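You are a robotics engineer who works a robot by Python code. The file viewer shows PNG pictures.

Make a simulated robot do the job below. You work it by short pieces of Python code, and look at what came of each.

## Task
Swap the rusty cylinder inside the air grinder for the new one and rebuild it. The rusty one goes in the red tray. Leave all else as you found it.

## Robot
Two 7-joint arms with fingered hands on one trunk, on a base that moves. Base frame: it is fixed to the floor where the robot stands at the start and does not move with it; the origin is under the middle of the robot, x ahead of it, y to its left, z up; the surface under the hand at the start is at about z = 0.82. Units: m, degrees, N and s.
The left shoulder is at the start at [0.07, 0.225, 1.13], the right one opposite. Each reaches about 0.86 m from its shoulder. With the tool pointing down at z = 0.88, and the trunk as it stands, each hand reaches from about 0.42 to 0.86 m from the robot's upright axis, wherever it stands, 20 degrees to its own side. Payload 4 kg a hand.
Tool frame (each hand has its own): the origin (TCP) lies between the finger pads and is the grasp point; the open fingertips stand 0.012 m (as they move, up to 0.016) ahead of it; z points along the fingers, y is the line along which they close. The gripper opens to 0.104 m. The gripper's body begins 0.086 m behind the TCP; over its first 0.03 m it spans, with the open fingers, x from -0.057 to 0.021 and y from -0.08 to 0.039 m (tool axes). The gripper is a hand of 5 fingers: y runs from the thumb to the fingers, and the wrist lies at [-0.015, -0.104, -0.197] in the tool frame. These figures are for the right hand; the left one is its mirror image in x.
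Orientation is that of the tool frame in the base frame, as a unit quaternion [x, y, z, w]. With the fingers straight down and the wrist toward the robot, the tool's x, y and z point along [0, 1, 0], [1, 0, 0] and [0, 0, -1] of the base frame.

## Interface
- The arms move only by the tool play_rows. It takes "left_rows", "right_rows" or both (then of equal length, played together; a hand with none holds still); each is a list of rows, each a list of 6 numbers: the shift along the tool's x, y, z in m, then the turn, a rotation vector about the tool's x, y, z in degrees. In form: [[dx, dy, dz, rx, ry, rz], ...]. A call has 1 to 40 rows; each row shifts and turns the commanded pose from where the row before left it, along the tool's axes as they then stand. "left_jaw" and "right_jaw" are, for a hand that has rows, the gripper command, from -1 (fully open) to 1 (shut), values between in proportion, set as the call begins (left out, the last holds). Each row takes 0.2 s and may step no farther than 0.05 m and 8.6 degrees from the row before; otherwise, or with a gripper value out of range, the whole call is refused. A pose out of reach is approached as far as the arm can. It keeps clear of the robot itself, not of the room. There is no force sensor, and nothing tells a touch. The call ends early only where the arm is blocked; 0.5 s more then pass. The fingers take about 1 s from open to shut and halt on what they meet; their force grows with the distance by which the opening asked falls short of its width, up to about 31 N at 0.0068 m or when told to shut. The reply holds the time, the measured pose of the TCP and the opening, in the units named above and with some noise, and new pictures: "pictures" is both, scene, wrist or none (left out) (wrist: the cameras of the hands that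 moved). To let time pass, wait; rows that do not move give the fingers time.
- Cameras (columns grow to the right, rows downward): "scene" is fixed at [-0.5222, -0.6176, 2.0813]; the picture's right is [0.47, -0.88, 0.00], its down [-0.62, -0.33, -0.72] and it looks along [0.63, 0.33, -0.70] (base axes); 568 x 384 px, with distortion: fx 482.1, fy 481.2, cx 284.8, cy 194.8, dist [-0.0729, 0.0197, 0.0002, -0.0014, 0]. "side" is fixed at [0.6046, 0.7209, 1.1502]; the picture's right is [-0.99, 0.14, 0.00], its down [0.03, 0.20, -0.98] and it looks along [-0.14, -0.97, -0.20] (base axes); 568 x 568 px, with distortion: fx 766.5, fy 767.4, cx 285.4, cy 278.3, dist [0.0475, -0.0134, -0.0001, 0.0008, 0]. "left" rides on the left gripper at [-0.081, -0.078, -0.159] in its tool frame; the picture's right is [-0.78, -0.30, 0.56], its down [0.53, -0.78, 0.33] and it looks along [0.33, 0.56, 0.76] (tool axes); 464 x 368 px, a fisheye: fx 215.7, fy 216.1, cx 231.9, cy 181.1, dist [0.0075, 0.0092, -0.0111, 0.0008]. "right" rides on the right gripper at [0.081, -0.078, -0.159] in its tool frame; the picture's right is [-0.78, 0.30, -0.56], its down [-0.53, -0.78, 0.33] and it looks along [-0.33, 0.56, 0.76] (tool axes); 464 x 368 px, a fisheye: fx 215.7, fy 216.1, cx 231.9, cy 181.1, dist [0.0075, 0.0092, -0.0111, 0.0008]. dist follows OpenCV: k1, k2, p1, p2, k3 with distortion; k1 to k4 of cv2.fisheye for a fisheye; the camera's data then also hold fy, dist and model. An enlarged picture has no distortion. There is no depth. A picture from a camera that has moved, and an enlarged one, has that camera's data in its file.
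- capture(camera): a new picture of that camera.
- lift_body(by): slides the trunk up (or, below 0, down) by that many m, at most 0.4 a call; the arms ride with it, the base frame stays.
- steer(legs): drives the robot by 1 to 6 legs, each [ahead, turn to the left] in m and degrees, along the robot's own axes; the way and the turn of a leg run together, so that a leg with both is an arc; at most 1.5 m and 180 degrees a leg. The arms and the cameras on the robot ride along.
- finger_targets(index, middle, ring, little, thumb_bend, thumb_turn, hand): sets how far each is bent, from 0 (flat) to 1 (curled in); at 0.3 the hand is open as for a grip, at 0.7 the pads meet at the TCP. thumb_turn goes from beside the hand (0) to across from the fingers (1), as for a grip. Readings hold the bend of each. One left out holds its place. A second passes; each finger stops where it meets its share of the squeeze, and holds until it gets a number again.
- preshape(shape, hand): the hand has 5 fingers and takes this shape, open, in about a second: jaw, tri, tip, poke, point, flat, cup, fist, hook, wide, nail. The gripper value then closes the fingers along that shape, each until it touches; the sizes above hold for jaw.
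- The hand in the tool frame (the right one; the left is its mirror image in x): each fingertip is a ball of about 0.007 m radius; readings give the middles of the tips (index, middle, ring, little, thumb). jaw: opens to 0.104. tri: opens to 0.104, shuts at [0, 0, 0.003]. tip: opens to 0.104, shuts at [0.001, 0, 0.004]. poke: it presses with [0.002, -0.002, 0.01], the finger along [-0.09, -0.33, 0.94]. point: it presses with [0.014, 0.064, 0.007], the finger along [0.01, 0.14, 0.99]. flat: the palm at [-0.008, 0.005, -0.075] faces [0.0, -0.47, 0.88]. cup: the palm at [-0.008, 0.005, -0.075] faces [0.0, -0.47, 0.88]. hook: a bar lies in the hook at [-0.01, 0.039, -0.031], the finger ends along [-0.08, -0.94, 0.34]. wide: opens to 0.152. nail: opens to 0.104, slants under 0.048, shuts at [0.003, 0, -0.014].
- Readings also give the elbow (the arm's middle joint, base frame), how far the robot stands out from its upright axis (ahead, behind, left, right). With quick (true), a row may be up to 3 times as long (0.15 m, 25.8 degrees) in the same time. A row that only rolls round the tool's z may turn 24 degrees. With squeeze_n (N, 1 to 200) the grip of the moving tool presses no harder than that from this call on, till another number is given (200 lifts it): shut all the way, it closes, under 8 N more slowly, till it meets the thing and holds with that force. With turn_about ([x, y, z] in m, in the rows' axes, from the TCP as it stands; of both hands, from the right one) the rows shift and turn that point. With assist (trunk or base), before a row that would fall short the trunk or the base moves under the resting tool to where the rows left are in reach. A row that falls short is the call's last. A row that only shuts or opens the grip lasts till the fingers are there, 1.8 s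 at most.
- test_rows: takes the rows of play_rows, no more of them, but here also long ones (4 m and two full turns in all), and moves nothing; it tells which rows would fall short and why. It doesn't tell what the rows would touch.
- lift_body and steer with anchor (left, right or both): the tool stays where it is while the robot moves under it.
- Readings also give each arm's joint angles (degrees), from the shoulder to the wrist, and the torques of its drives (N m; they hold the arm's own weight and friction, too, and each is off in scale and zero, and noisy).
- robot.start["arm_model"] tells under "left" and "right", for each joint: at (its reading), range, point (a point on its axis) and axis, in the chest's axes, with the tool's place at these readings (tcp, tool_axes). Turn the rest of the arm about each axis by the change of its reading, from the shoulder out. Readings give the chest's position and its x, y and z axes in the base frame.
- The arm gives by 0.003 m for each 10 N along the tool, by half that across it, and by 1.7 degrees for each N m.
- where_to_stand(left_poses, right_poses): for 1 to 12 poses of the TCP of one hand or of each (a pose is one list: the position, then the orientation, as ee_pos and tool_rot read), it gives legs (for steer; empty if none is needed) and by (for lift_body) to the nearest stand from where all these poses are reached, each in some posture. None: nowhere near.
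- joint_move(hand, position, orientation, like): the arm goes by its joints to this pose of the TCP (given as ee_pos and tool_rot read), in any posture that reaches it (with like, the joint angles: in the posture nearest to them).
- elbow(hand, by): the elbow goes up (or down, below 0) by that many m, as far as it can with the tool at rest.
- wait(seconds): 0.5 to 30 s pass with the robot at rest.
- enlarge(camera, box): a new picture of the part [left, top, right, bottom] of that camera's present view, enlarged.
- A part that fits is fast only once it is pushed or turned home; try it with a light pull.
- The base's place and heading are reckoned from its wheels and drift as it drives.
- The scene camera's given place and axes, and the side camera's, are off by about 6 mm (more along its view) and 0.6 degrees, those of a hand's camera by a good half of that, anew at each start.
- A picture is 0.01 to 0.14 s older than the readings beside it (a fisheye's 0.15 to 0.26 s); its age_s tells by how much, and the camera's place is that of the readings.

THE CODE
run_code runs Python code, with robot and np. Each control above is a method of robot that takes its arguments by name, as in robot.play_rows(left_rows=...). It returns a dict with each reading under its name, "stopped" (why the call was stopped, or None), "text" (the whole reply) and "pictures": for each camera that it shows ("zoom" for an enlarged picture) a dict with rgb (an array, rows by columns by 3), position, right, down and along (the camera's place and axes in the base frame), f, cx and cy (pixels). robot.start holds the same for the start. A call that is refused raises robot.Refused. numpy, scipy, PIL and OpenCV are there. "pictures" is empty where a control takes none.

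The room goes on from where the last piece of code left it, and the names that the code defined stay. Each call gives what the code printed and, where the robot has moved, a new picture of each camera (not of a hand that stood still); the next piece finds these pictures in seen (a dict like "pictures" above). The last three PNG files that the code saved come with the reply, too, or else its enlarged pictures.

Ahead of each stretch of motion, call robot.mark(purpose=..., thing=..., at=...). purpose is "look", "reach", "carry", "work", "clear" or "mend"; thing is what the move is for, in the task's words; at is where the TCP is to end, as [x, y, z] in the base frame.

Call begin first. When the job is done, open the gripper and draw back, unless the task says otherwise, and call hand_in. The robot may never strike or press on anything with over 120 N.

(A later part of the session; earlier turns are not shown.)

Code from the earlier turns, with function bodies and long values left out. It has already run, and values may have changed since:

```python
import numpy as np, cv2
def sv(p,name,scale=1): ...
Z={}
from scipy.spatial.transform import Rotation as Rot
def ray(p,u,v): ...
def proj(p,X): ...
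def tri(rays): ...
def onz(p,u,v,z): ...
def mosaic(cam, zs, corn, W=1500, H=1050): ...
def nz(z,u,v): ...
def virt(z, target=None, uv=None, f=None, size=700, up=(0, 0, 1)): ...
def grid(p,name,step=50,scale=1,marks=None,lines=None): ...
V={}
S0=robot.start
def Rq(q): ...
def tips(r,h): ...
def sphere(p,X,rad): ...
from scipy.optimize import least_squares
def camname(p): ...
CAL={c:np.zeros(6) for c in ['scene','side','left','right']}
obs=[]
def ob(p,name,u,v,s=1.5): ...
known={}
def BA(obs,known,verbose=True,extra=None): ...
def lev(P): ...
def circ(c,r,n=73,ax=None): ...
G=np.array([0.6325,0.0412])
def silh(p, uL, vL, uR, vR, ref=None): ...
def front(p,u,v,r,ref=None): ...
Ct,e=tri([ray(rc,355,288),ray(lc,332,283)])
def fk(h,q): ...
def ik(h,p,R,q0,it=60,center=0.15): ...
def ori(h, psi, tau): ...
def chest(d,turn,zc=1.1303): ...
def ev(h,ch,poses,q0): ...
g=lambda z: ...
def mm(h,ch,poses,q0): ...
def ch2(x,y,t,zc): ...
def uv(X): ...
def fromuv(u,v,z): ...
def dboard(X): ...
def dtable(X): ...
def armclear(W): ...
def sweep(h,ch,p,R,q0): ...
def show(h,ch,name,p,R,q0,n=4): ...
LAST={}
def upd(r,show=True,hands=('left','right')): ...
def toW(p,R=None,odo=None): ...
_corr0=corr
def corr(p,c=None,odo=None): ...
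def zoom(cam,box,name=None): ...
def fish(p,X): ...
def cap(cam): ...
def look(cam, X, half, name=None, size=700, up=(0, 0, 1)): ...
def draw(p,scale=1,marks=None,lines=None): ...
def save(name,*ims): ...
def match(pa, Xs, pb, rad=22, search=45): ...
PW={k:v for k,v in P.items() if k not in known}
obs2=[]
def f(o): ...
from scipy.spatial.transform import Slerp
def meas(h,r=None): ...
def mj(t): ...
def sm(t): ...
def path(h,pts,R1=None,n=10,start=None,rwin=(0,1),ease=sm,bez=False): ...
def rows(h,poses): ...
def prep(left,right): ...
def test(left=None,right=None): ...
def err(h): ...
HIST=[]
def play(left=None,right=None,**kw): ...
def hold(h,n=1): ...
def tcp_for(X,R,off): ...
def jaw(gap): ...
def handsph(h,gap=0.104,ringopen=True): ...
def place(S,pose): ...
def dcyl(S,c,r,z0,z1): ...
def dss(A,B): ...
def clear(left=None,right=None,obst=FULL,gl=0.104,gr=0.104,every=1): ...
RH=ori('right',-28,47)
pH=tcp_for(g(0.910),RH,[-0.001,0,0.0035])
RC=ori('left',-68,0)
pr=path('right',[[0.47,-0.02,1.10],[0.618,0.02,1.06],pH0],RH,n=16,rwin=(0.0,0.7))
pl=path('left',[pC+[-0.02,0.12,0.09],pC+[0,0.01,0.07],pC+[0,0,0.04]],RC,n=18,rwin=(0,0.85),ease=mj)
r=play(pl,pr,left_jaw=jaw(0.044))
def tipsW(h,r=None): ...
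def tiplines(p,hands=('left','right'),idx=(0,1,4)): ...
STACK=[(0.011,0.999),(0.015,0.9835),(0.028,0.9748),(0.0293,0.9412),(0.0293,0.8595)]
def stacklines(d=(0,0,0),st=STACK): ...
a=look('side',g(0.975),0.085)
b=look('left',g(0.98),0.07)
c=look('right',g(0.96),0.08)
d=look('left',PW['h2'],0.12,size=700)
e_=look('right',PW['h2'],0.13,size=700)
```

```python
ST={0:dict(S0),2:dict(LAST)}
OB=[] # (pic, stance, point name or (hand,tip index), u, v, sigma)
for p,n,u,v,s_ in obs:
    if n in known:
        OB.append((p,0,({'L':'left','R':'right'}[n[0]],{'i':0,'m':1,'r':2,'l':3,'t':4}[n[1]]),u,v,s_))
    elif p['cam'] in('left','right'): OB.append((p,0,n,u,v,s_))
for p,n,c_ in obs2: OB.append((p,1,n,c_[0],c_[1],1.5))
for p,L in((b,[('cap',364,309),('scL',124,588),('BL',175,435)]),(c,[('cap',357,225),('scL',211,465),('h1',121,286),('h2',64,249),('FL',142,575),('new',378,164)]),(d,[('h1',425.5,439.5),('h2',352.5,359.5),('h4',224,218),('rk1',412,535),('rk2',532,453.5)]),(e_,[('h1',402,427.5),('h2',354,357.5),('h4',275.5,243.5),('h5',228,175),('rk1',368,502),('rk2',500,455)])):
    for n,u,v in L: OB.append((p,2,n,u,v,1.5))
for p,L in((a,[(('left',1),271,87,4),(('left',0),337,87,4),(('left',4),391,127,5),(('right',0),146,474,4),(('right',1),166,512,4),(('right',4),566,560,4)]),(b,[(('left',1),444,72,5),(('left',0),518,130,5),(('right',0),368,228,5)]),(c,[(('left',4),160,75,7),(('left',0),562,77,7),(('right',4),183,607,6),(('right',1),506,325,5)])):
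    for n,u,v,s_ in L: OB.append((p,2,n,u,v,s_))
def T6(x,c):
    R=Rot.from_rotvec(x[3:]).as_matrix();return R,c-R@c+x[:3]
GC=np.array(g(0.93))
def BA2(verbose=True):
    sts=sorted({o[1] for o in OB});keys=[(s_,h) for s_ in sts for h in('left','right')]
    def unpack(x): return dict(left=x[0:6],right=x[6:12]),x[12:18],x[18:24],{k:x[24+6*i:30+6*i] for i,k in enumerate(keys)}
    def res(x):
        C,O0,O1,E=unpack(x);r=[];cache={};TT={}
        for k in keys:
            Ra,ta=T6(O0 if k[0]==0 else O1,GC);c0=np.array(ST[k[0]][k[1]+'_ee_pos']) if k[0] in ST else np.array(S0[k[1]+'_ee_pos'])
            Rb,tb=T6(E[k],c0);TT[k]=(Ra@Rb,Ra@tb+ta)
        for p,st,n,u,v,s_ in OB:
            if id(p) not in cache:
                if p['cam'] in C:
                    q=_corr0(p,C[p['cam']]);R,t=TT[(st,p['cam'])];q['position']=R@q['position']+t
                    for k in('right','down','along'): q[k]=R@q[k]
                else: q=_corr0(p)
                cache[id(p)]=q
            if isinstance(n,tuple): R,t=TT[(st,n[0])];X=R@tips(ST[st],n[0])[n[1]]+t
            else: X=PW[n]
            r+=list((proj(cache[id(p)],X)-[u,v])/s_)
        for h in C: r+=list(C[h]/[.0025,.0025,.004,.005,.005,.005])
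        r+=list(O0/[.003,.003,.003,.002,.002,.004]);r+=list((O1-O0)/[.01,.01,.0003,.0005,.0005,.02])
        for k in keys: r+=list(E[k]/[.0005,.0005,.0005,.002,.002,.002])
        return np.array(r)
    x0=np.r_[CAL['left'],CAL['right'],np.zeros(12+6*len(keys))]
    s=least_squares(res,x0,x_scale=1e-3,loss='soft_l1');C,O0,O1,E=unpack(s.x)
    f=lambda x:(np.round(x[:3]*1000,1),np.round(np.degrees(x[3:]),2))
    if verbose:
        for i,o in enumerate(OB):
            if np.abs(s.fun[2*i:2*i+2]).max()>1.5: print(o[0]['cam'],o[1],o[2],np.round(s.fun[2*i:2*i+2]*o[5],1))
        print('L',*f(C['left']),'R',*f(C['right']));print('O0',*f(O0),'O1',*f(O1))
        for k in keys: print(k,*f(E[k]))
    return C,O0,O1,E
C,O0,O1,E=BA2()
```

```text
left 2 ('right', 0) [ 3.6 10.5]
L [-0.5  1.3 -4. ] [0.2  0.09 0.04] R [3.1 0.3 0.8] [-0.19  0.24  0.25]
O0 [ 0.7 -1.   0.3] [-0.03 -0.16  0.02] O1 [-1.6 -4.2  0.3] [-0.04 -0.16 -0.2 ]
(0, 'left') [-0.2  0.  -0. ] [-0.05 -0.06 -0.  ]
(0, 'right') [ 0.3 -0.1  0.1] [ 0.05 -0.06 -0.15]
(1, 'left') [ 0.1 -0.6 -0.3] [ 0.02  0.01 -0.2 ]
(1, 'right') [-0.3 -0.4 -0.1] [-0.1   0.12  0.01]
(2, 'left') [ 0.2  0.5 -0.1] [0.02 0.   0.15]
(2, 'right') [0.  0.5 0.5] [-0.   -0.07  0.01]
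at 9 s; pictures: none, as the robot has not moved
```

```python
CAL.update(C);OD=O1.copy();OD[:3]+=[0.0001,0.0004,0.0001]
def toW(p,R=None,odo=None):
    Ra,ta=T6(OD,GC);pw=Ra@np.array(p)+ta
    return pw if R is None else (pw,Ra@R)
CMD={h:meas(h) for h in('left','right')}
print({h:np.round(CMD[h][0],4) for h in CMD})
pH=tcp_for(g(0.9115),RH,[0,0,0.0035]);pC=tcp_for(g(0.9945),RC,[0.0003,0,0.0033])
robot.mark(purpose='reach',thing='grinder housing and cap',at=pH.tolist())
r=play(path('left',[pC],RC,n=7),path('right',[pH],RH,n=5),right_jaw=jaw(0.072),left_jaw=jaw(0.036))
a=look('side',g(0.96),0.08);b=look('left',g(0.98),0.06);c=look('right',g(0.95),0.08)
for n,p in zip('abc',(a,b,c)): save(n,draw(p,lines=stacklines()+tiplines(p),marks=[PW['scL'],PW['scR'],PW['FL'],PW['h1']]))
```

```text
{'left': array([0.6336, 0.0418, 1.0389]), 'right': array([0.6316, 0.0366, 0.9313])}
left at [0.6315 0.0404 0.9969] err [-0.7 -0.7 -0.9] [ 0.41 -0.08 -0.19] gap 0.0352 
   q [55.8, 46.5, -31.7, 115.3, 80.4, -90.9, -0.8] elbow [0.495, 0.3645, 1.0065] 
   tq [19.66, 3.19, 4.04, 0.09, -0.16, 0.75, 0.15] 
   tips [[-0.0082, 0.0251, 0.0041], [0.0091, 0.0247, 0.0037], [0.0251, -0.0071, -0.0549], [0.0365, -0.0077, -0.0619], [-0.0003, -0.0261, 0.0038]]
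right at [0.6315 0.0385 0.9139] err [ 0.2 -0.4  0. ] [-0.28 -0.27  0.06] gap 0.0728 
   q [72.7, 8.8, -90.6, 109.7, -162.1, 75.5, -42.6] elbow [0.431, -0.3535, 1.0282] 
   tq [13.35, -2.35, 7.67, 1.35, -0.86, -0.16, -0.09] 
   tips [[0.0091, 0.0428, 0.0038], [-0.0094, 0.043, 0.0045], [-0.0252, -0.0069, -0.0542], [-0.0357, -0.0081, -0.0622], [-0.0003, -0.0442, 0.0029]]
t 10.9 chest z 1.1272
["left joints allow a turn about the tool's z of: [170.0, -180.0]", "right joints allow a turn about the tool's z of: [90.0, -10.0]"]
at 11 s; pictures: scene, right, left, side, a.png, b.png, c.png
```

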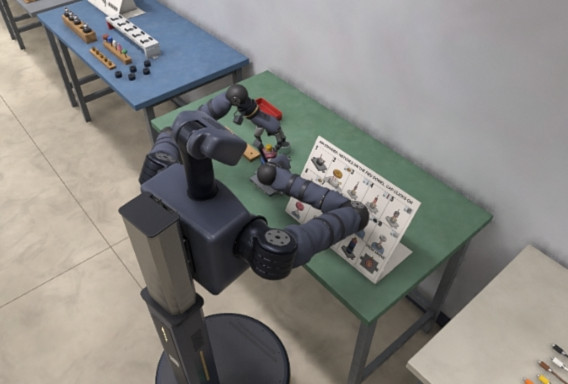

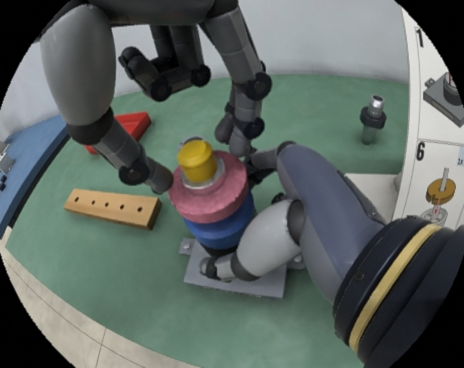

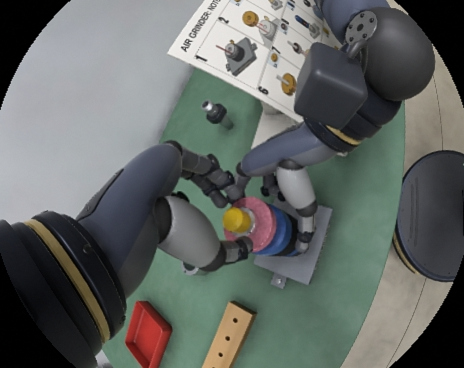

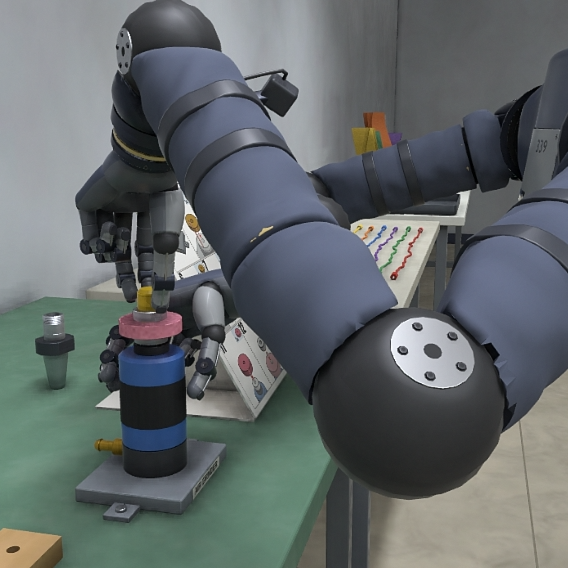

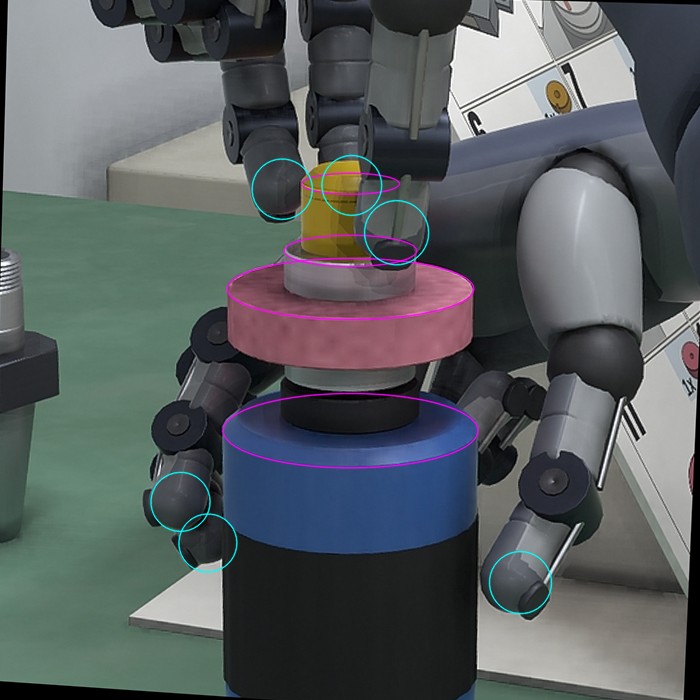

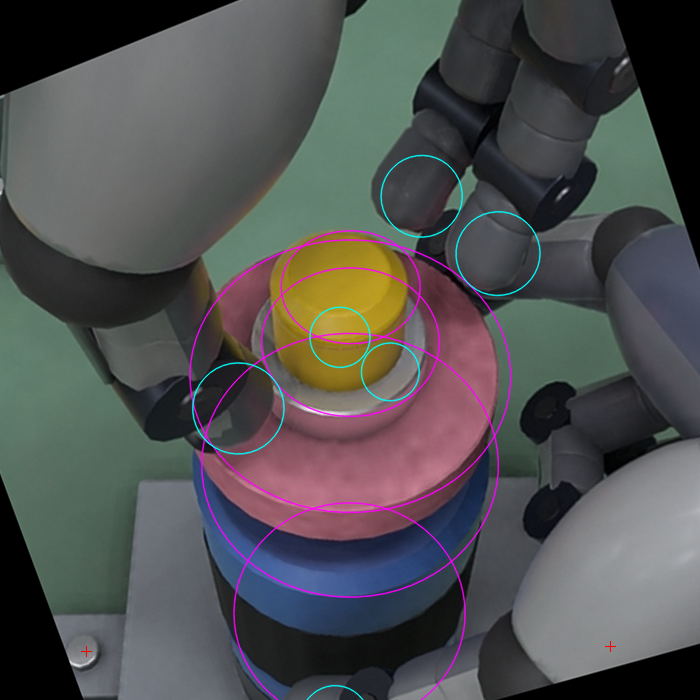

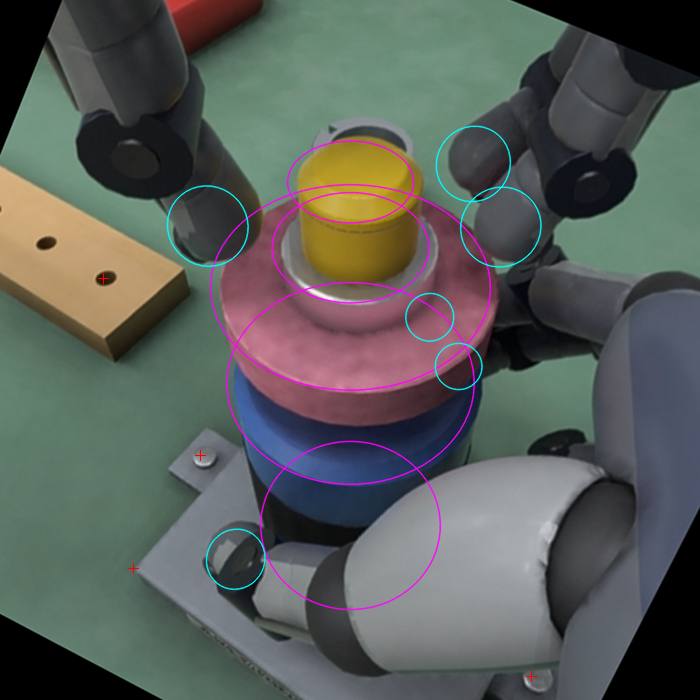

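```python
robot.mark(purpose='reach',thing='grinder housing and cap',at=pC.tolist())
r=play(hold('left'),hold('right'),left_jaw=1,right_jaw=1,squeeze_n=25)
a=look('side',g(0.96),0.06);b=look('left',g(0.98),0.06);c=look('right',g(0.95),0.08)
for n,p in zip('abc',(a,b,c)): save(n,draw(p,lines=stacklines()+tiplines(p),marks=[PW['scL'],PW['scR'],PW['FL'],PW['h1']]))
```

```text
left at [0.6315 0.0404 0.9968] err [-0.7 -0.7 -1. ] [ 0.39  0.03 -0.19] gap 0.014 
   q [55.8, 46.5, -31.7, 115.3, 80.4, -90.9, -0.8] elbow [0.495, 0.3645, 1.0065] 
   tq [19.79, 4.09, 4.13, 0.42, -0.14, 0.82, 0.2] 
   tips [[-0.0086, 0.0121, 0.0038], [0.0085, 0.0122, 0.0034], [0.0252, -0.0066, -0.0599], [0.036, -0.0062, -0.0661], [0.0003, -0.0162, 0.0018]]
right at [0.6315 0.0383 0.914 ] err [ 0.2 -0.6  0.1] [-0.28 -0.27  0.06] gap 0.0476 
   q [72.8, 8.8, -90.6, 109.7, -162.1, 75.5, -42.7] elbow [0.431, -0.3535, 1.0282] 
   tq [14.04, -2.15, 7.55, 1.19, -0.86, -0.29, -0.12] 
   tips [[0.0081, 0.0315, 0.0031], [-0.0079, 0.0324, 0.0042], [-0.0258, -0.0068, -0.0621], [-0.0364, -0.0074, -0.0666], [-0.0003, -0.0342, 0.0028]]
t 12.8 chest z 1.1271
["left joints allow a turn about the tool's z of: [170.0, -180.0]", "right joints allow a turn about the tool's z of: [90.0, -10.0]"]
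at 13 s; pictures: scene, right, left, side, a.png, b.png, c.png
```

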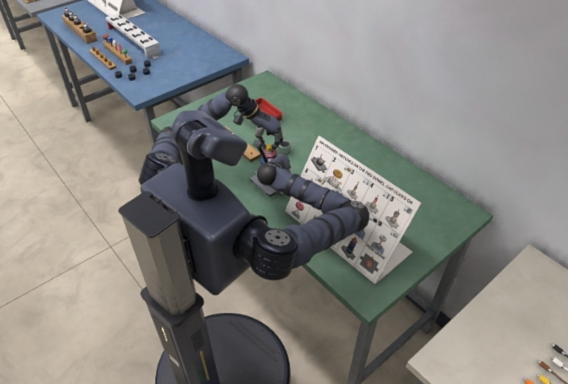

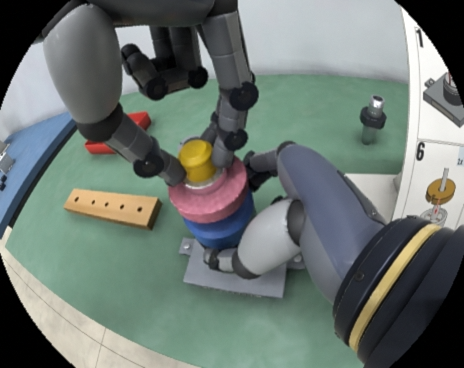

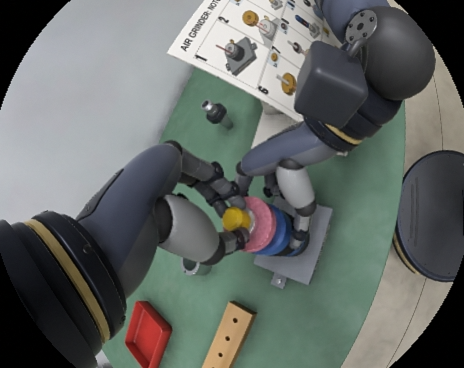

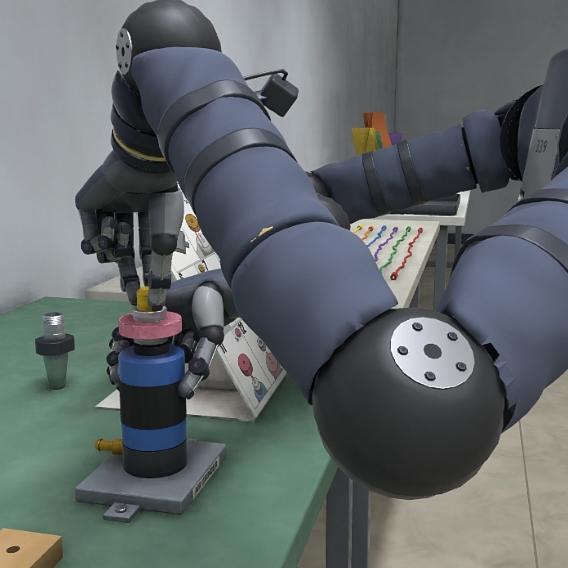

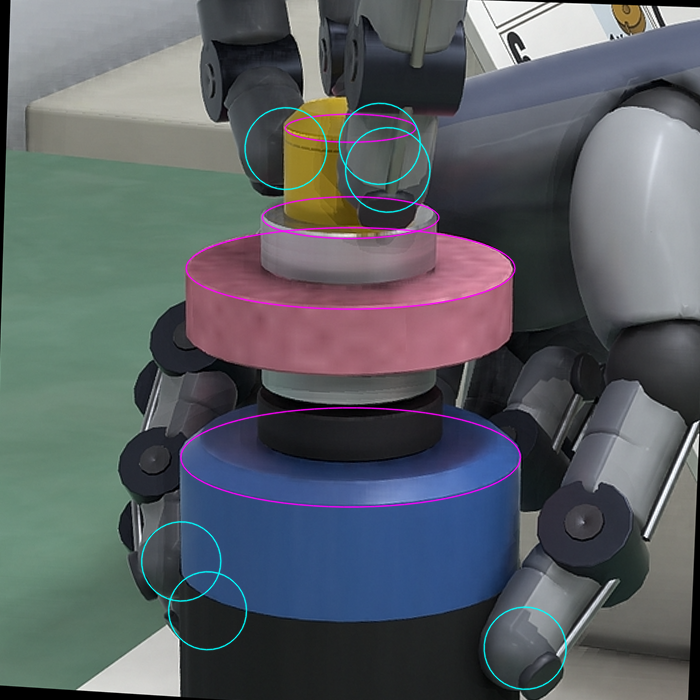

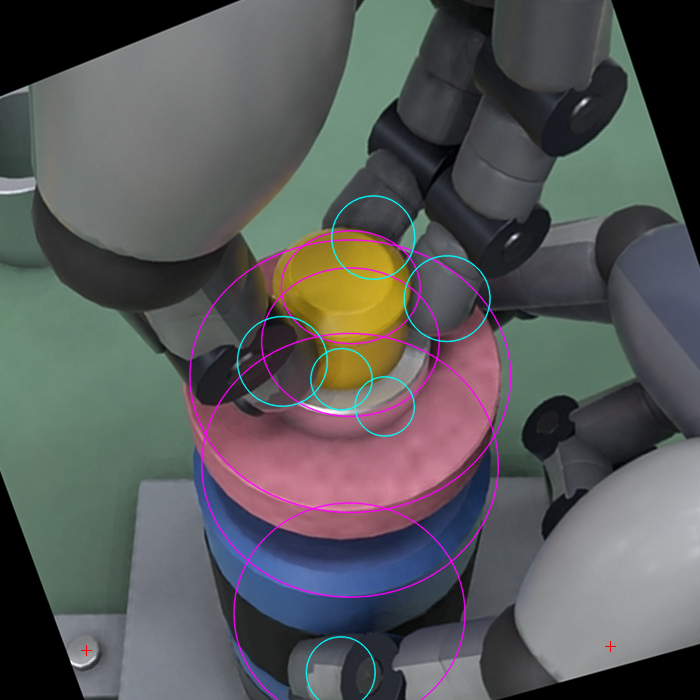

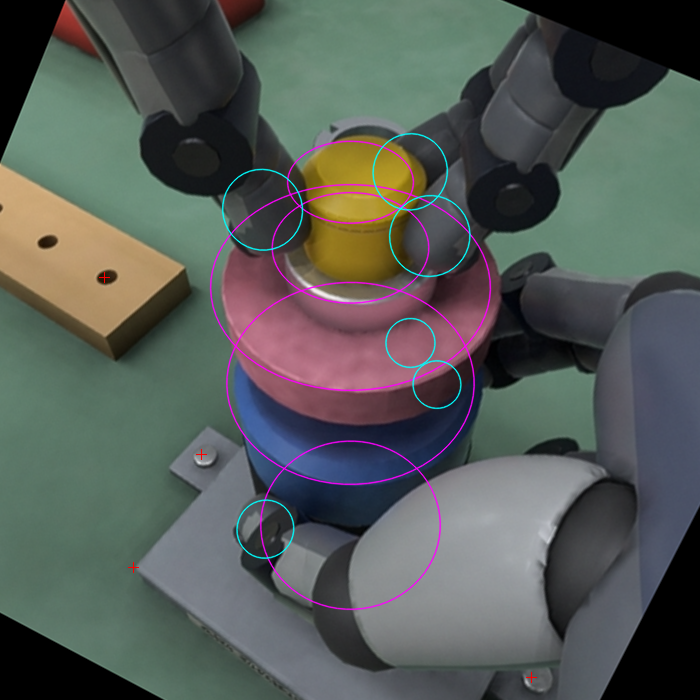

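```python
GRIP={'capOn':CMD['left'],'housing':CMD['right']}
REF={'h_right':c,'h_side':a}
robot.mark(purpose='work',thing='cap',at=(pC+[0,0,0.01]).tolist())
r=play(path('left',[pC+[0,0,0.010]],n=5))
a=look('side',g(0.975),0.05);c=look('right',g(0.98),0.05)
save('a',draw(a,lines=stacklines()),draw(c))
```

```text
left at [0.6315 0.0401 1.0075] err [-0.7 -1.  -0.3] [ 0.41 -0.08 -0.19] gap 0.0129 
   q [57.5, 46.0, -31.6, 115.0, 81.1, -92.1, -0.1] elbow [0.4981, 0.3624, 1.0165] 
   tq [20.56, 2.65, 3.92, -0.15, -0.08, 0.68, 0.21] 
   tips [[-0.009, 0.011, 0.003], [0.009, 0.0138, 0.004], [0.025, -0.0038, -0.0663], [0.0374, -0.0043, -0.0709], [0.0003, -0.0159, 0.0022]]
t 14.2 chest z 1.1272
["left joints allow a turn about the tool's z of: [170.0, -180.0]"]
at 14 s; pictures: scene, left, side, a.png
```

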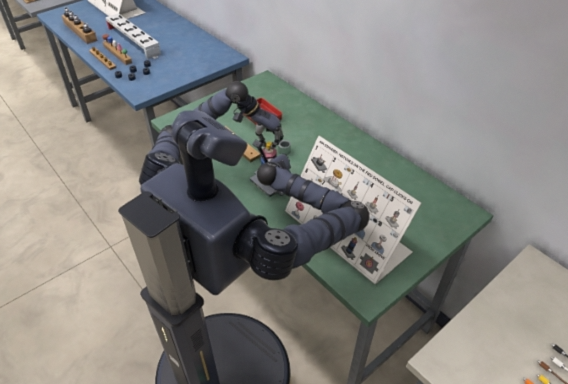

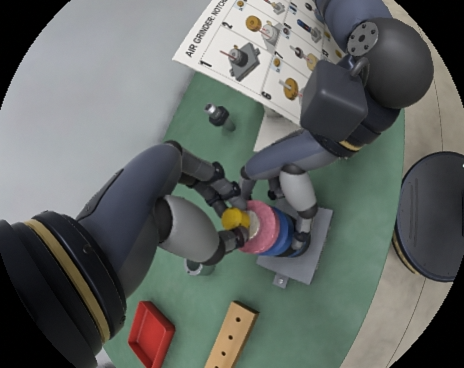

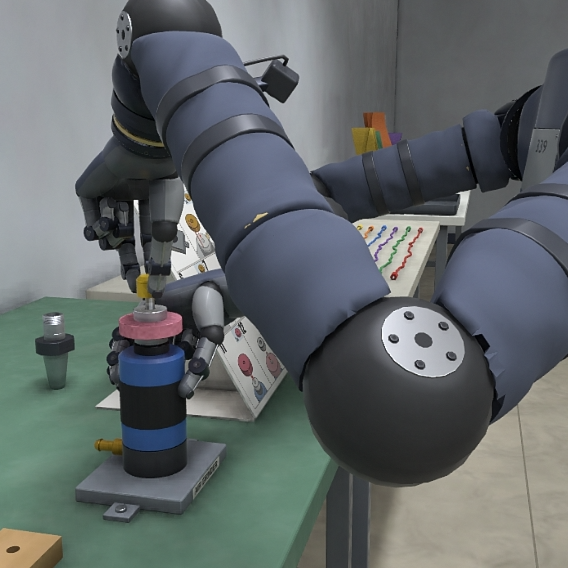

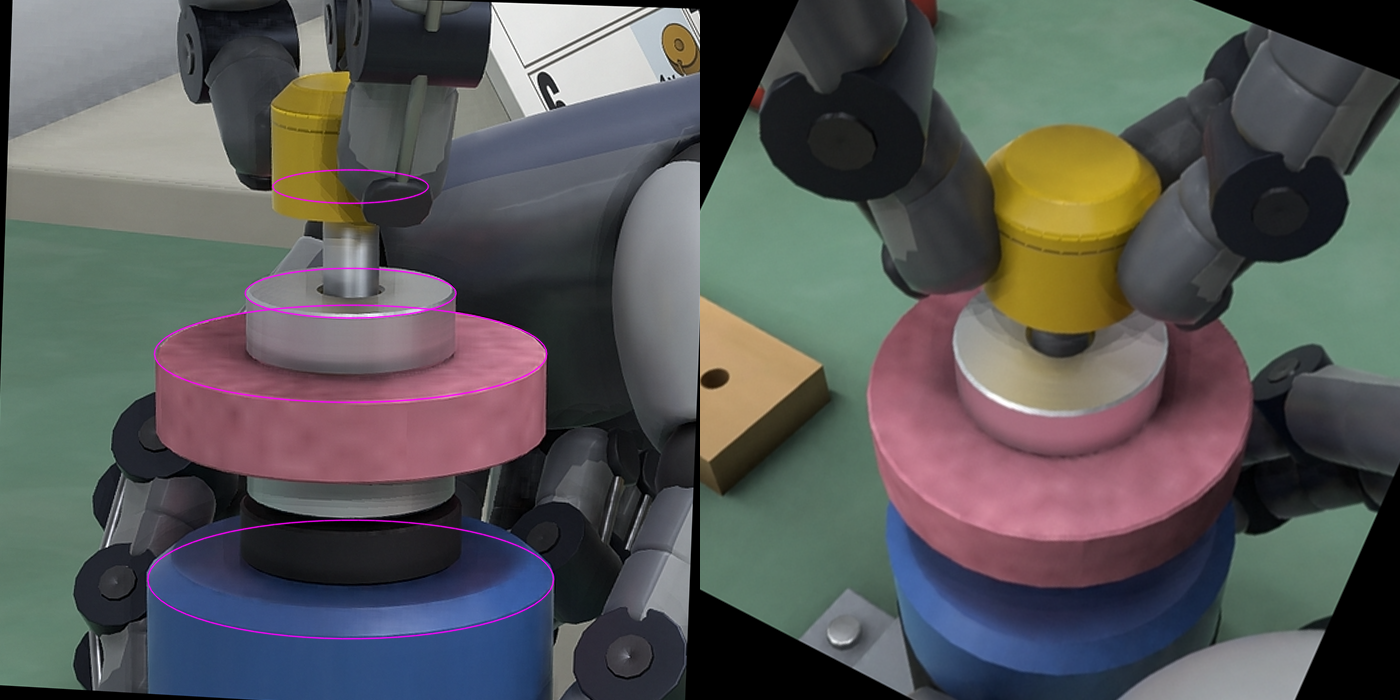

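```python
def chainpath(h,segs,R1=None,n=14,rwin=(0,1),ease=sm,start=None):
    # segs: list of Bezier control lists, run as one eased move
    from math import comb
    p0,R0=start or CMD[h];R1=R0 if R1 is None else R1;D=[];cur=p0
    for pts in segs:
        Pn=np.vstack([cur]+[np.array(p,float) for p in pts]);u=np.linspace(0,1,200)[1:,None];m=len(Pn)-1
        D.append(sum(comb(m,i)*u**i*(1-u)**(m-i)*Pn[i] for i in range(m+1)));cur=Pn[-1]
    D=np.vstack([p0]+D);L=np.r_[0,np.cumsum(np.linalg.norm(np.diff(D,axis=0),axis=1))];L/=L[-1]
    tt=np.arange(1,n+1)/n;t=ease(tt)
    X=np.stack([np.interp(t,L,D[:,k]) for k in range(3)],1)
    Rs=Slerp([0,1],Rot.from_matrix([R0,R1]))(sm(np.clip((tt-rwin[0])/(rwin[1]-rwin[0]),0,1))).as_matrix()
    return list(zip(X,Rs))
up=lambda p,dz:np.array(p)+[0,0,dz]
pT=fromuv(-0.08,0.16,0.8345)
p0=CMD['left'][0]
pl=chainpath('left',[[up(p0,0.012)],[up(p0,0.06),up(pT,0.24),up(pT,0.03)],[pT]],n=16,ease=mj)
clear(pl,None,obst=[(G,0.03,0.82,0.945),(G,0.028,0.963,0.975),(G,0.015,0.94,0.984),(G,0.004,0.98,0.999)],gl=0.02,gr=0.059,every=2)
test(pl)
robot.mark(purpose='carry',thing='cap',at=pT.tolist())
r=play(pl)
b=look('left',up(pT,-0.005),0.05);c=look('right',up(pT,-0.005),0.05);a=look('side',g(0.985),0.03)
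save('a',draw(b,lines=[circ(up(pT,-0.014),0.011)]),draw(c,lines=[circ(up(pT,-0.014),0.011)]));save('b',draw(a))
```

```text
0 hands   33 | L [0.632 0.041 1.009] board  106 table  177 obst    8
 2 hands   43 | L [0.632 0.042 1.025] board  109 table  193 obst   20
 4 hands   67 | L [0.629 0.08  1.047] board  149 table  216 obst   41
 6 hands   90 | L [0.624 0.148 1.03 ] board  214 table  198 obst   65
 8 hands  118 | L [0.62  0.2   0.968] board  256 table  136 obst   81
10 hands  104 | L [0.619 0.218 0.898] board  265 table   67 obst   91
12 hands  104 | L [0.619 0.22  0.852] board  264 table   20 obst   93
14 hands  107 | L [0.619 0.22  0.835] board  263 table    4 obst   93
15 hands  107 | L [0.619 0.22  0.834] board  263 table    3 obst   93
left_rows 16 max step 0.0409 0.0
every row is in reach
left fingertips at the last pose, as now bent (base frame): [[0.615, 0.21, 0.831], [0.633, 0.214, 0.831], [0.641, 0.236, 0.9], [0.652, 0.241, 0.905], [0.614, 0.238, 0.832]]
left at [0.6178 0.2197 0.8339] err [-1.1  0.2 -0.6] [ 0.41 -0.08 -0.19] gap 0.0136 
   q [-2.3, 67.5, 0.7, 112.1, 89.7, -66.6, -37.4] elbow [0.3265, 0.4821, 1.0029] 
   tq [12.24, 14.15, 4.5, 1.26, 0.28, 0.66, 0.19] 
   tips [[-0.0091, 0.0118, 0.0031], [0.0085, 0.0133, 0.0031], [0.025, -0.0038, -0.0663], [0.0374, -0.0043, -0.0709], [-0.0007, -0.0162, 0.002]]
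t 17.8 chest z 1.1297
["left joints allow a turn about the tool's z of: [160.0, -110.0]"]
at 18 s; pictures: scene, left, side, a.png, b.png
```

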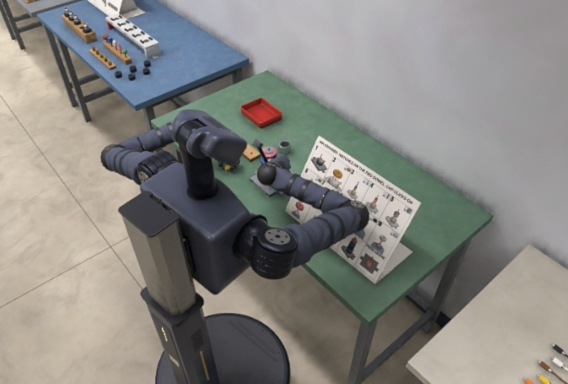

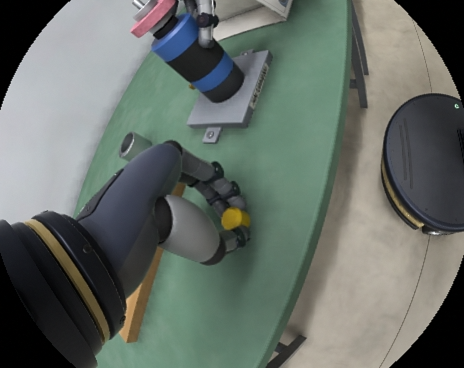

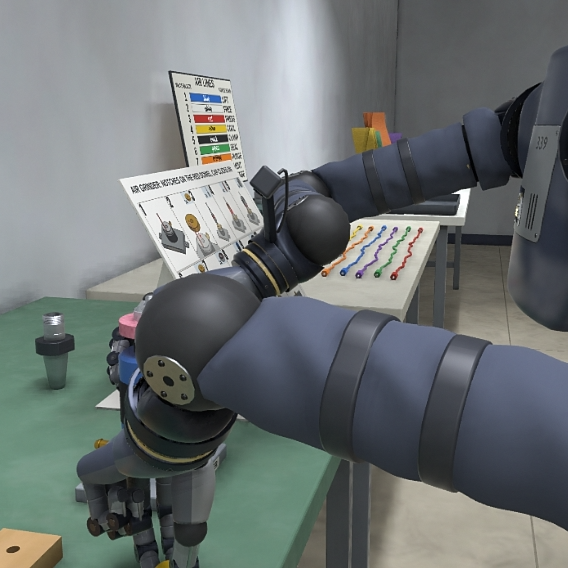

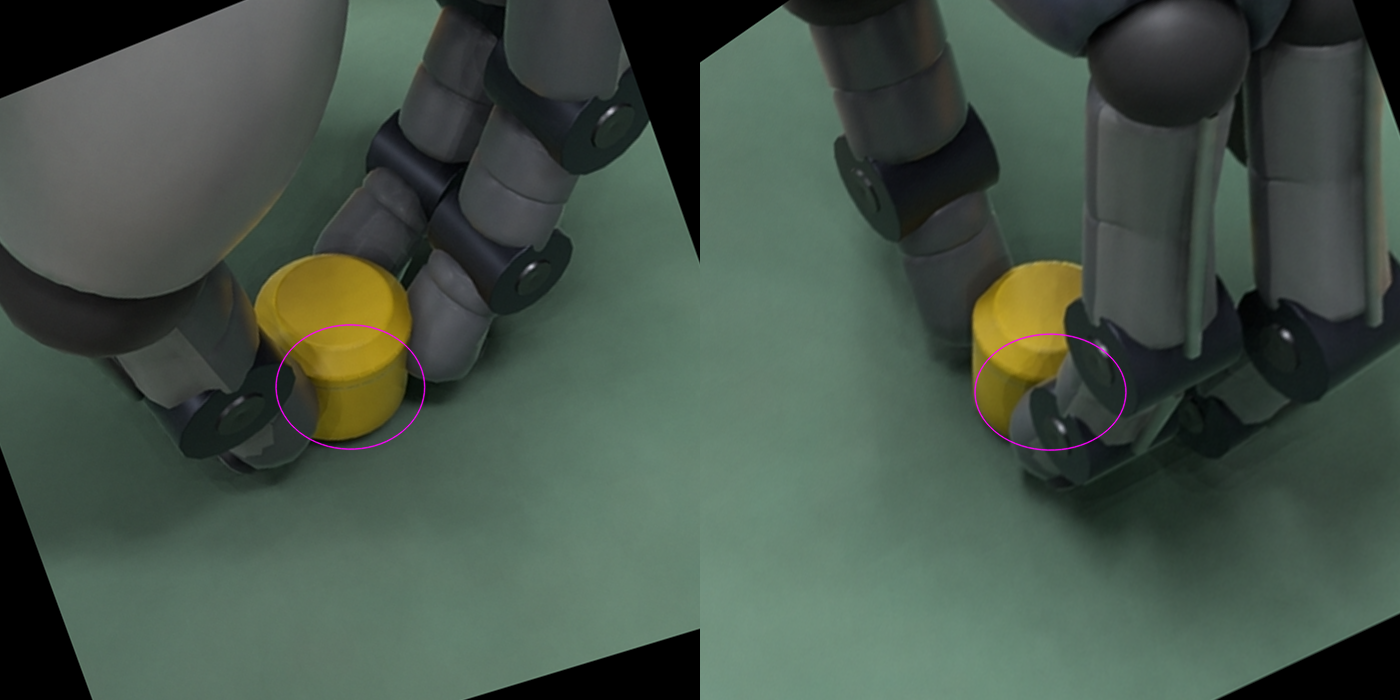

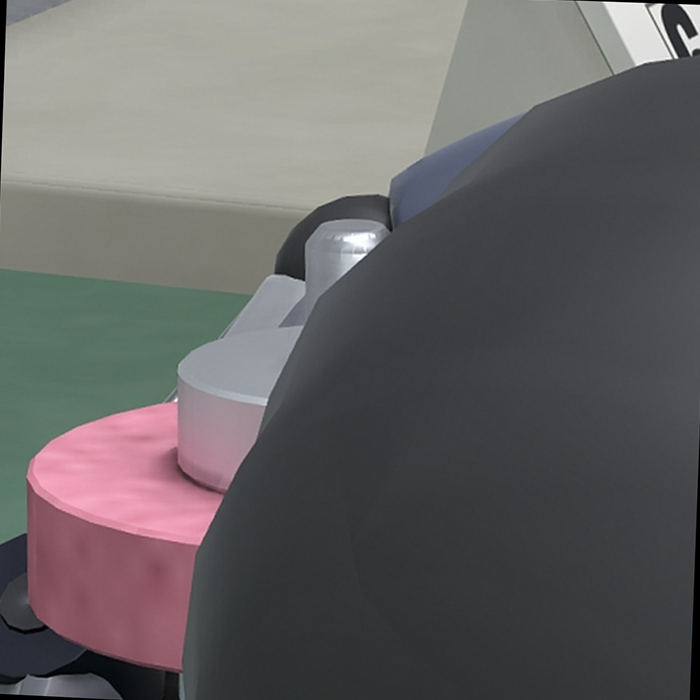

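```python
GRIP['capTable']=CMD['left']
RP=ori('left',-22,0);pW=np.array([0.70,0.20,1.03])
pl=hold('left',2)+chainpath('left',[[up(pT,0.025)],[up(pT,0.12),pW]],RP,n=10,rwin=(0.2,1))
pr=hold('right',6)+path('right',[up(CMD['right'][0],0.018)],n=6)
robot.mark(purpose='clear',thing='cap',at=pW.tolist())
r=play(pl,None,left_jaw=jaw(0.04))
robot.mark(purpose='carry',thing='grinder housing',at=up(CMD['right'][0],0.018).tolist())
r=play(None,pr[6:])
a=look('side',g(0.925),0.095);b=look('left',g(0.925),0.095)
save('a',draw(a,lines=stacklines((0,0,0.018))),draw(b,lines=stacklines((0,0,0.018))))
```

```text
left at [0.6994 0.1986 1.0305] err [-0.6 -1.4  0.5] [ 0.06 -0.1  -0.22] gap 0.04 
   q [50.7, 62.8, -20.9, 112.7, 68.1, -93.1, 23.2] elbow [0.4392, 0.4397, 1.0445] 
   tq [17.65, 7.37, 4.05, -0.34, -0.53, 0.66, 0.16] 
   tips [[-0.0089, 0.0274, 0.0045], [0.0082, 0.0274, 0.0032], [0.0248, -0.0072, -0.0558], [0.0356, -0.0084, -0.0618], [0.0002, -0.0281, 0.0025]]
t 21.7 chest z 1.1297
["left joints allow a turn about the tool's z of: [180.0, -160.0]"]
right at [0.6334 0.0402 0.9222] err [ 2.1  1.3 -9.7] [-0.46  0.38 -0.48] gap 0.044 
   q [73.5, 8.3, -89.9, 109.9, -160.6, 76.9, -42.8] elbow [0.4372, -0.3483, 1.035] 
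   tq [25.34, -5.4, 19.17, 4.64, -5.12, -2.04, 0.6] 
   tips [[0.007, 0.0306, 0.0038], [-0.0105, 0.0322, 0.0047], [-0.0246, -0.004, -0.065], [-0.0369, -0.0064, -0.0697], [-0.0066, -0.0336, 0.0033]]
t 23.1 chest z 1.1294
["right joints allow a turn about the tool's z of: [160.0, -10.0]"]
at 23 s; pictures: scene, right, left, side, a.png
```

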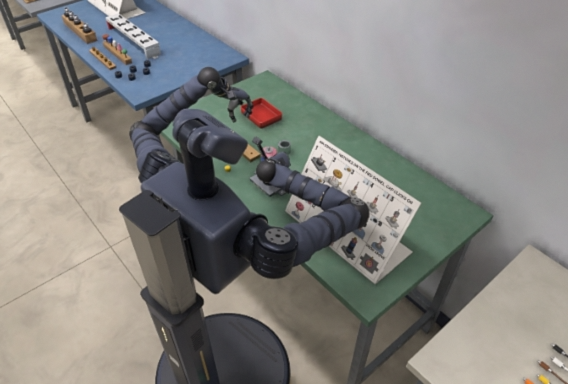

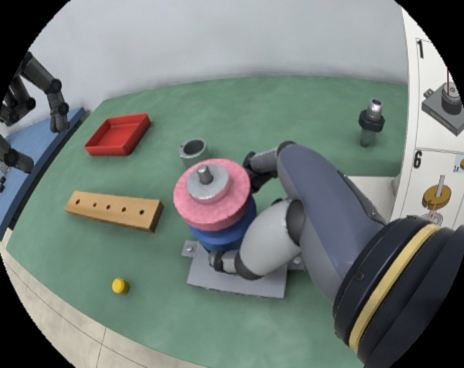

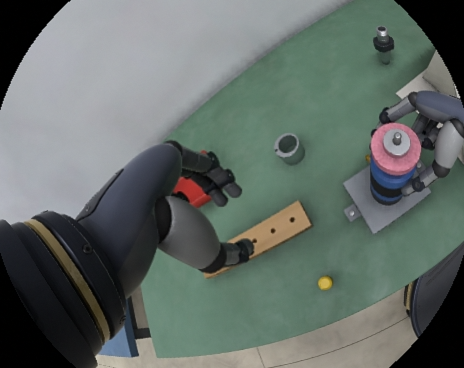

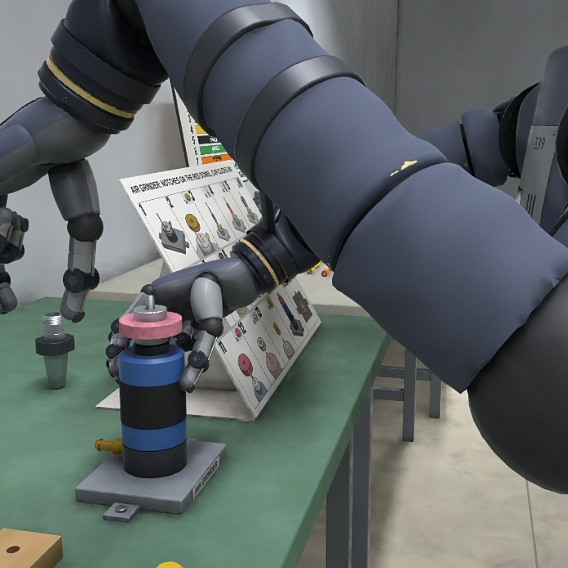

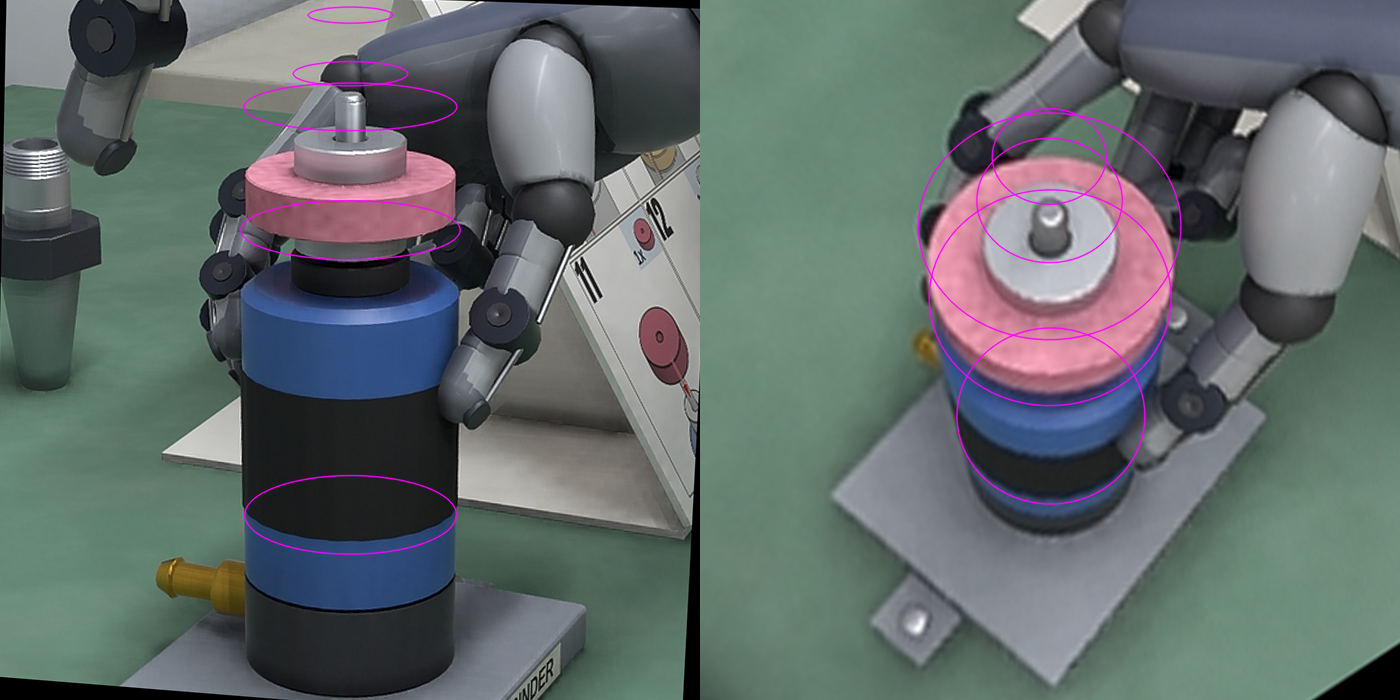

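```python
zoom('side',[103,278,198,373],'s1b');zoom('side',[70,400,230,530],'s3b');zoom('side',[108,400,203,495],'s4b')
save('a',Z['s1']['rgb'],Z['s1b']['rgb']);save('b',Z['s3']['rgb'],Z['s3b']['rgb']);save('c',Z['s4b']['rgb'])
def wrench(h,r1,r0):
    ch_=(np.array(r1['chest position']),np.array(r1['chest axes']).T)
    P_,R_,pts,axs=fk(h,r1[h+'_joint angles']);J=np.vstack([np.cross(axs,P_-pts).T,axs.T])
    dt=np.array(r1[h+'_joint torques'])-np.array(r0[h+'_joint torques']);w=1/np.array([.6,.6,.4,.4,.1,.1,.06])
    F=np.linalg.lstsq(J.T*w[:,None],dt*w,rcond=None)[0]
    return np.round(ch_[1]@F[:3],1),np.round(ch_[1]@F[3:],2)
print(wrench('right',LAST,HIST[2][1]))
```

```text
(array([-0. ,  0.1, 26.8]), array([-0.07,  0.01,  0.14]))
at 23 s; pictures: a.png, b.png, c.png
```

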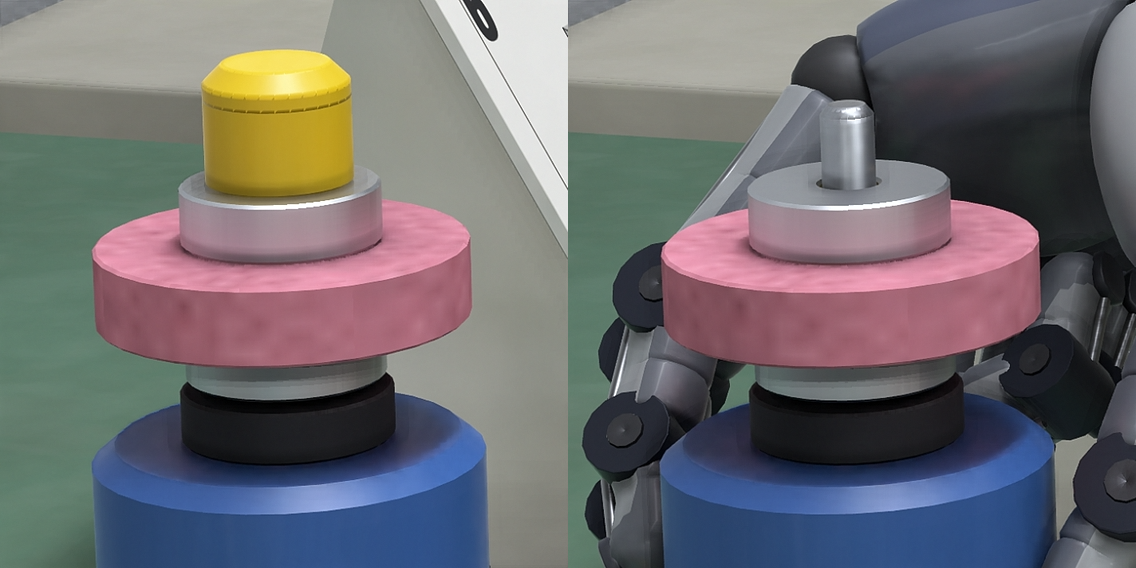

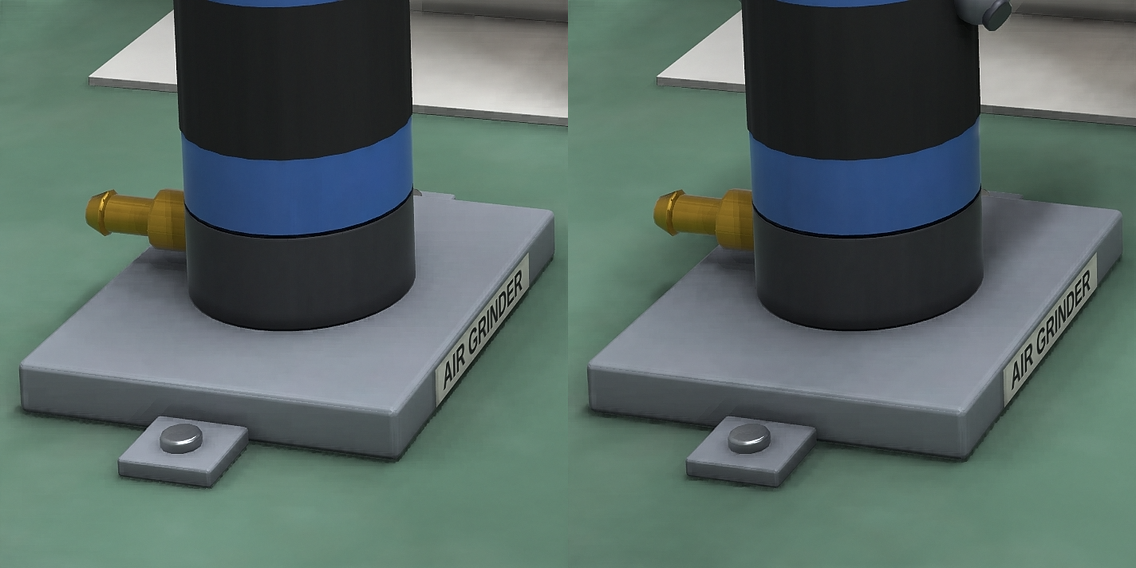

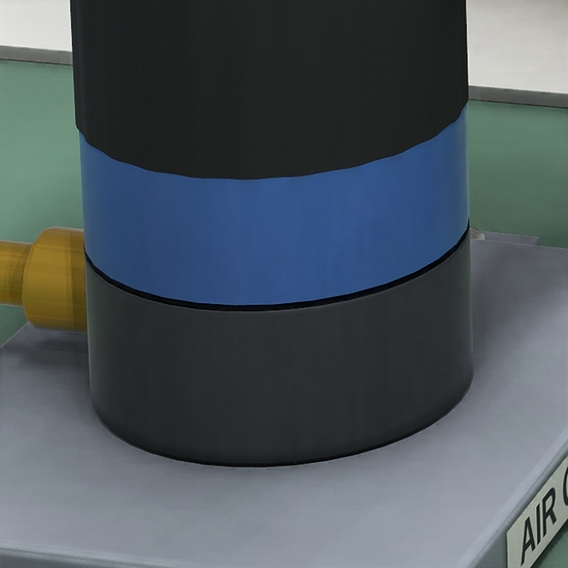

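```python
robot.mark(purpose='mend',thing='grinder housing',at=up(CMD['right'][0],-0.012).tolist())
r=play(None,path('right',[up(CMD['right'][0],-0.012)],n=3));print(wrench('right',LAST,HIST[2][1]))
RPARK=ori('right',20,0);pPark=np.array([0.515,-0.135,1.085])
RL=ori('left',-40,0)
def grip_at(xy,z,R,off=(0.0,-0.0005,0.0)): 
    p=tcp_for([xy[0],xy[1],z],R,off);return p
pA=grip_at(G,0.988,RL)+[0.0005,0.0007,0]
pr=hold('right',2)+path('right',[[0.622,0.02,1.06],[0.54,-0.02,1.10],pPark],RPARK,n=13,rwin=(0.3,1))
pl=hold('left',7)+chainpath('left',[[up(pA,0.07)+[0.01,0.03,0],up(pA,0.06),up(pA,0.015)],[pA]],RL,n=13,rwin=(0,0.6))
OB1=[(G,0.03,0.82,0.945),(G,0.028,0.963,0.975),(G,0.015,0.94,0.984),(G,0.004,0.98,0.997)]
clear(pl,pr,obst=OB1,gl=0.04,gr=0.1);test(pl,pr)
```

```text
right at [0.6326 0.0402 0.9211] err [1.3 1.3 1.2] [-0.3  -0.47 -0.3 ] gap 0.044 
   q [73.0, 8.7, -90.4, 110.0, -162.0, 76.0, -42.5] elbow [0.4354, -0.3528, 1.0326] 
   tq [16.83, -3.44, 10.14, 3.08, -1.66, -1.01, 0.13] 
   tips [[0.0077, 0.031, 0.0041], [-0.0089, 0.0315, 0.0037], [-0.0246, -0.004, -0.065], [-0.0369, -0.0064, -0.0697], [-0.0039, -0.0338, 0.0033]]
t 24.0 chest z 1.13
["right joints allow a turn about the tool's z of: [160.0, -10.0]"]
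(array([-2.5, -0.9,  6.9]), array([ 0.25, -0.03,  0.21]))
 0 hands  125 | L [0.7  0.2  1.03] board  282 table  198 obst  143 | R [0.631 0.039 0.92 ] board   31 table   72 obst   16
 1 hands  125 | L [0.7  0.2  1.03] board  282 table  198 obst  143 | R [0.631 0.039 0.92 ] board   31 table   72 obst   16
 2 hands  122 | L [0.7  0.2  1.03] board  282 table  198 obst  143 | R [0.631 0.038 0.925] board   30 table   77 obst   16
 3 hands  117 | L [0.7  0.2  1.03] board  282 table  198 obst  143 | R [0.629 0.036 0.939] board   28 table   91 obst   18
 4 hands  113 | L [0.7  0.2  1.03] board  282 table  198 obst  143 | R [0.626 0.032 0.961] board   27 table  113 obst   21
 5 hands  113 | L [0.7  0.2  1.03] board  282 table  198 obst  143 | R [0.62  0.026 0.987] board   27 table  139 obst   23
 6 hands  121 | L [0.7  0.2  1.03] board  282 table  198 obst  143 | R [0.609 0.016 1.016] board   25 table  169 obst   38
 7 hands  133 | L [0.699 0.197 1.031] board  281 table  199 obst  140 | R [0.593 0.002 1.043] board   31 table  200 obst   65
 8 hands  148 | L [0.695 0.188 1.033] board  278 table  201 obst  131 | R [ 0.574 -0.018  1.066] board   42 table  226 obst   90
 9 hands  161 | L [0.689 0.174 1.035] board  267 table  204 obst  117 | R [ 0.554 -0.043  1.08 ] board   50 table  245 obst  114
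10 hands  169 | L [0.681 0.157 1.039] board  246 table  207 obst  102 | R [ 0.538 -0.07   1.086] board   57 table  252 obst  135
11 hands  171 | L [0.672 0.136 1.042] board  222 table  210 obst   86 | R [ 0.527 -0.095  1.088] board   60 table  254 obst  148
12 hands  166 | L [0.663 0.114 1.045] board  197 table  213 obst   72 | R [ 0.52  -0.116  1.087] board   60 table  255 obst  158
13 hands  154 | L [0.653 0.092 1.046] board  172 table  214 obst   56 | R [ 0.516 -0.13   1.086] board   59 table  254 obst  164
14 hands  137 | L [0.644 0.07  1.043] board  148 table  212 obst   43 | R [ 0.515 -0.135  1.085] board   59 table  253 obst  167
15 hands  119 | L [0.637 0.051 1.034] board  128 table  202 obst   32 | R [ 0.515 -0.135  1.085] board   59 table  253 obst  167
16 hands  109 | L [0.634 0.043 1.017] board  117 table  185 obst   22 | R [ 0.515 -0.135  1.085] board   59 table  253 obst  167
17 hands  106 | L [0.633 0.042 1.002] board  115 table  170 obst   12 | R [ 0.515 -0.135  1.085] board   59 table  253 obst  167
18 hands  106 | L [0.633 0.042 0.992] board  114 table  160 obst    5 | R [ 0.515 -0.135  1.085] board   59 table  253 obst  167
19 hands  106 | L [0.633 0.042 0.988] board  114 table  156 obst    2 | R [ 0.515 -0.135  1.085] board   59 table  253 obst  167
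left_rows 20 max step 0.0246 3.41
right_rows 20 max step 0.0355 10.86
every row is in reach
left fingertips at the last pose, as now bent (base frame): [[0.649, 0.02, 0.983], [0.66, 0.033, 0.983], [0.645, 0.068, 1.042], [0.651, 0.077, 1.049], [0.613, 0.062, 0.984]]
right fingertips at the last pose, as now bent (base frame): [[0.543, -0.113, 1.082], [0.55, -0.129, 1.082], [0.522, -0.156, 1.151], [0.524, -0.168, 1.156], [0.487, -0.146, 1.083]]
at 24 s; pictures: scene, side
```

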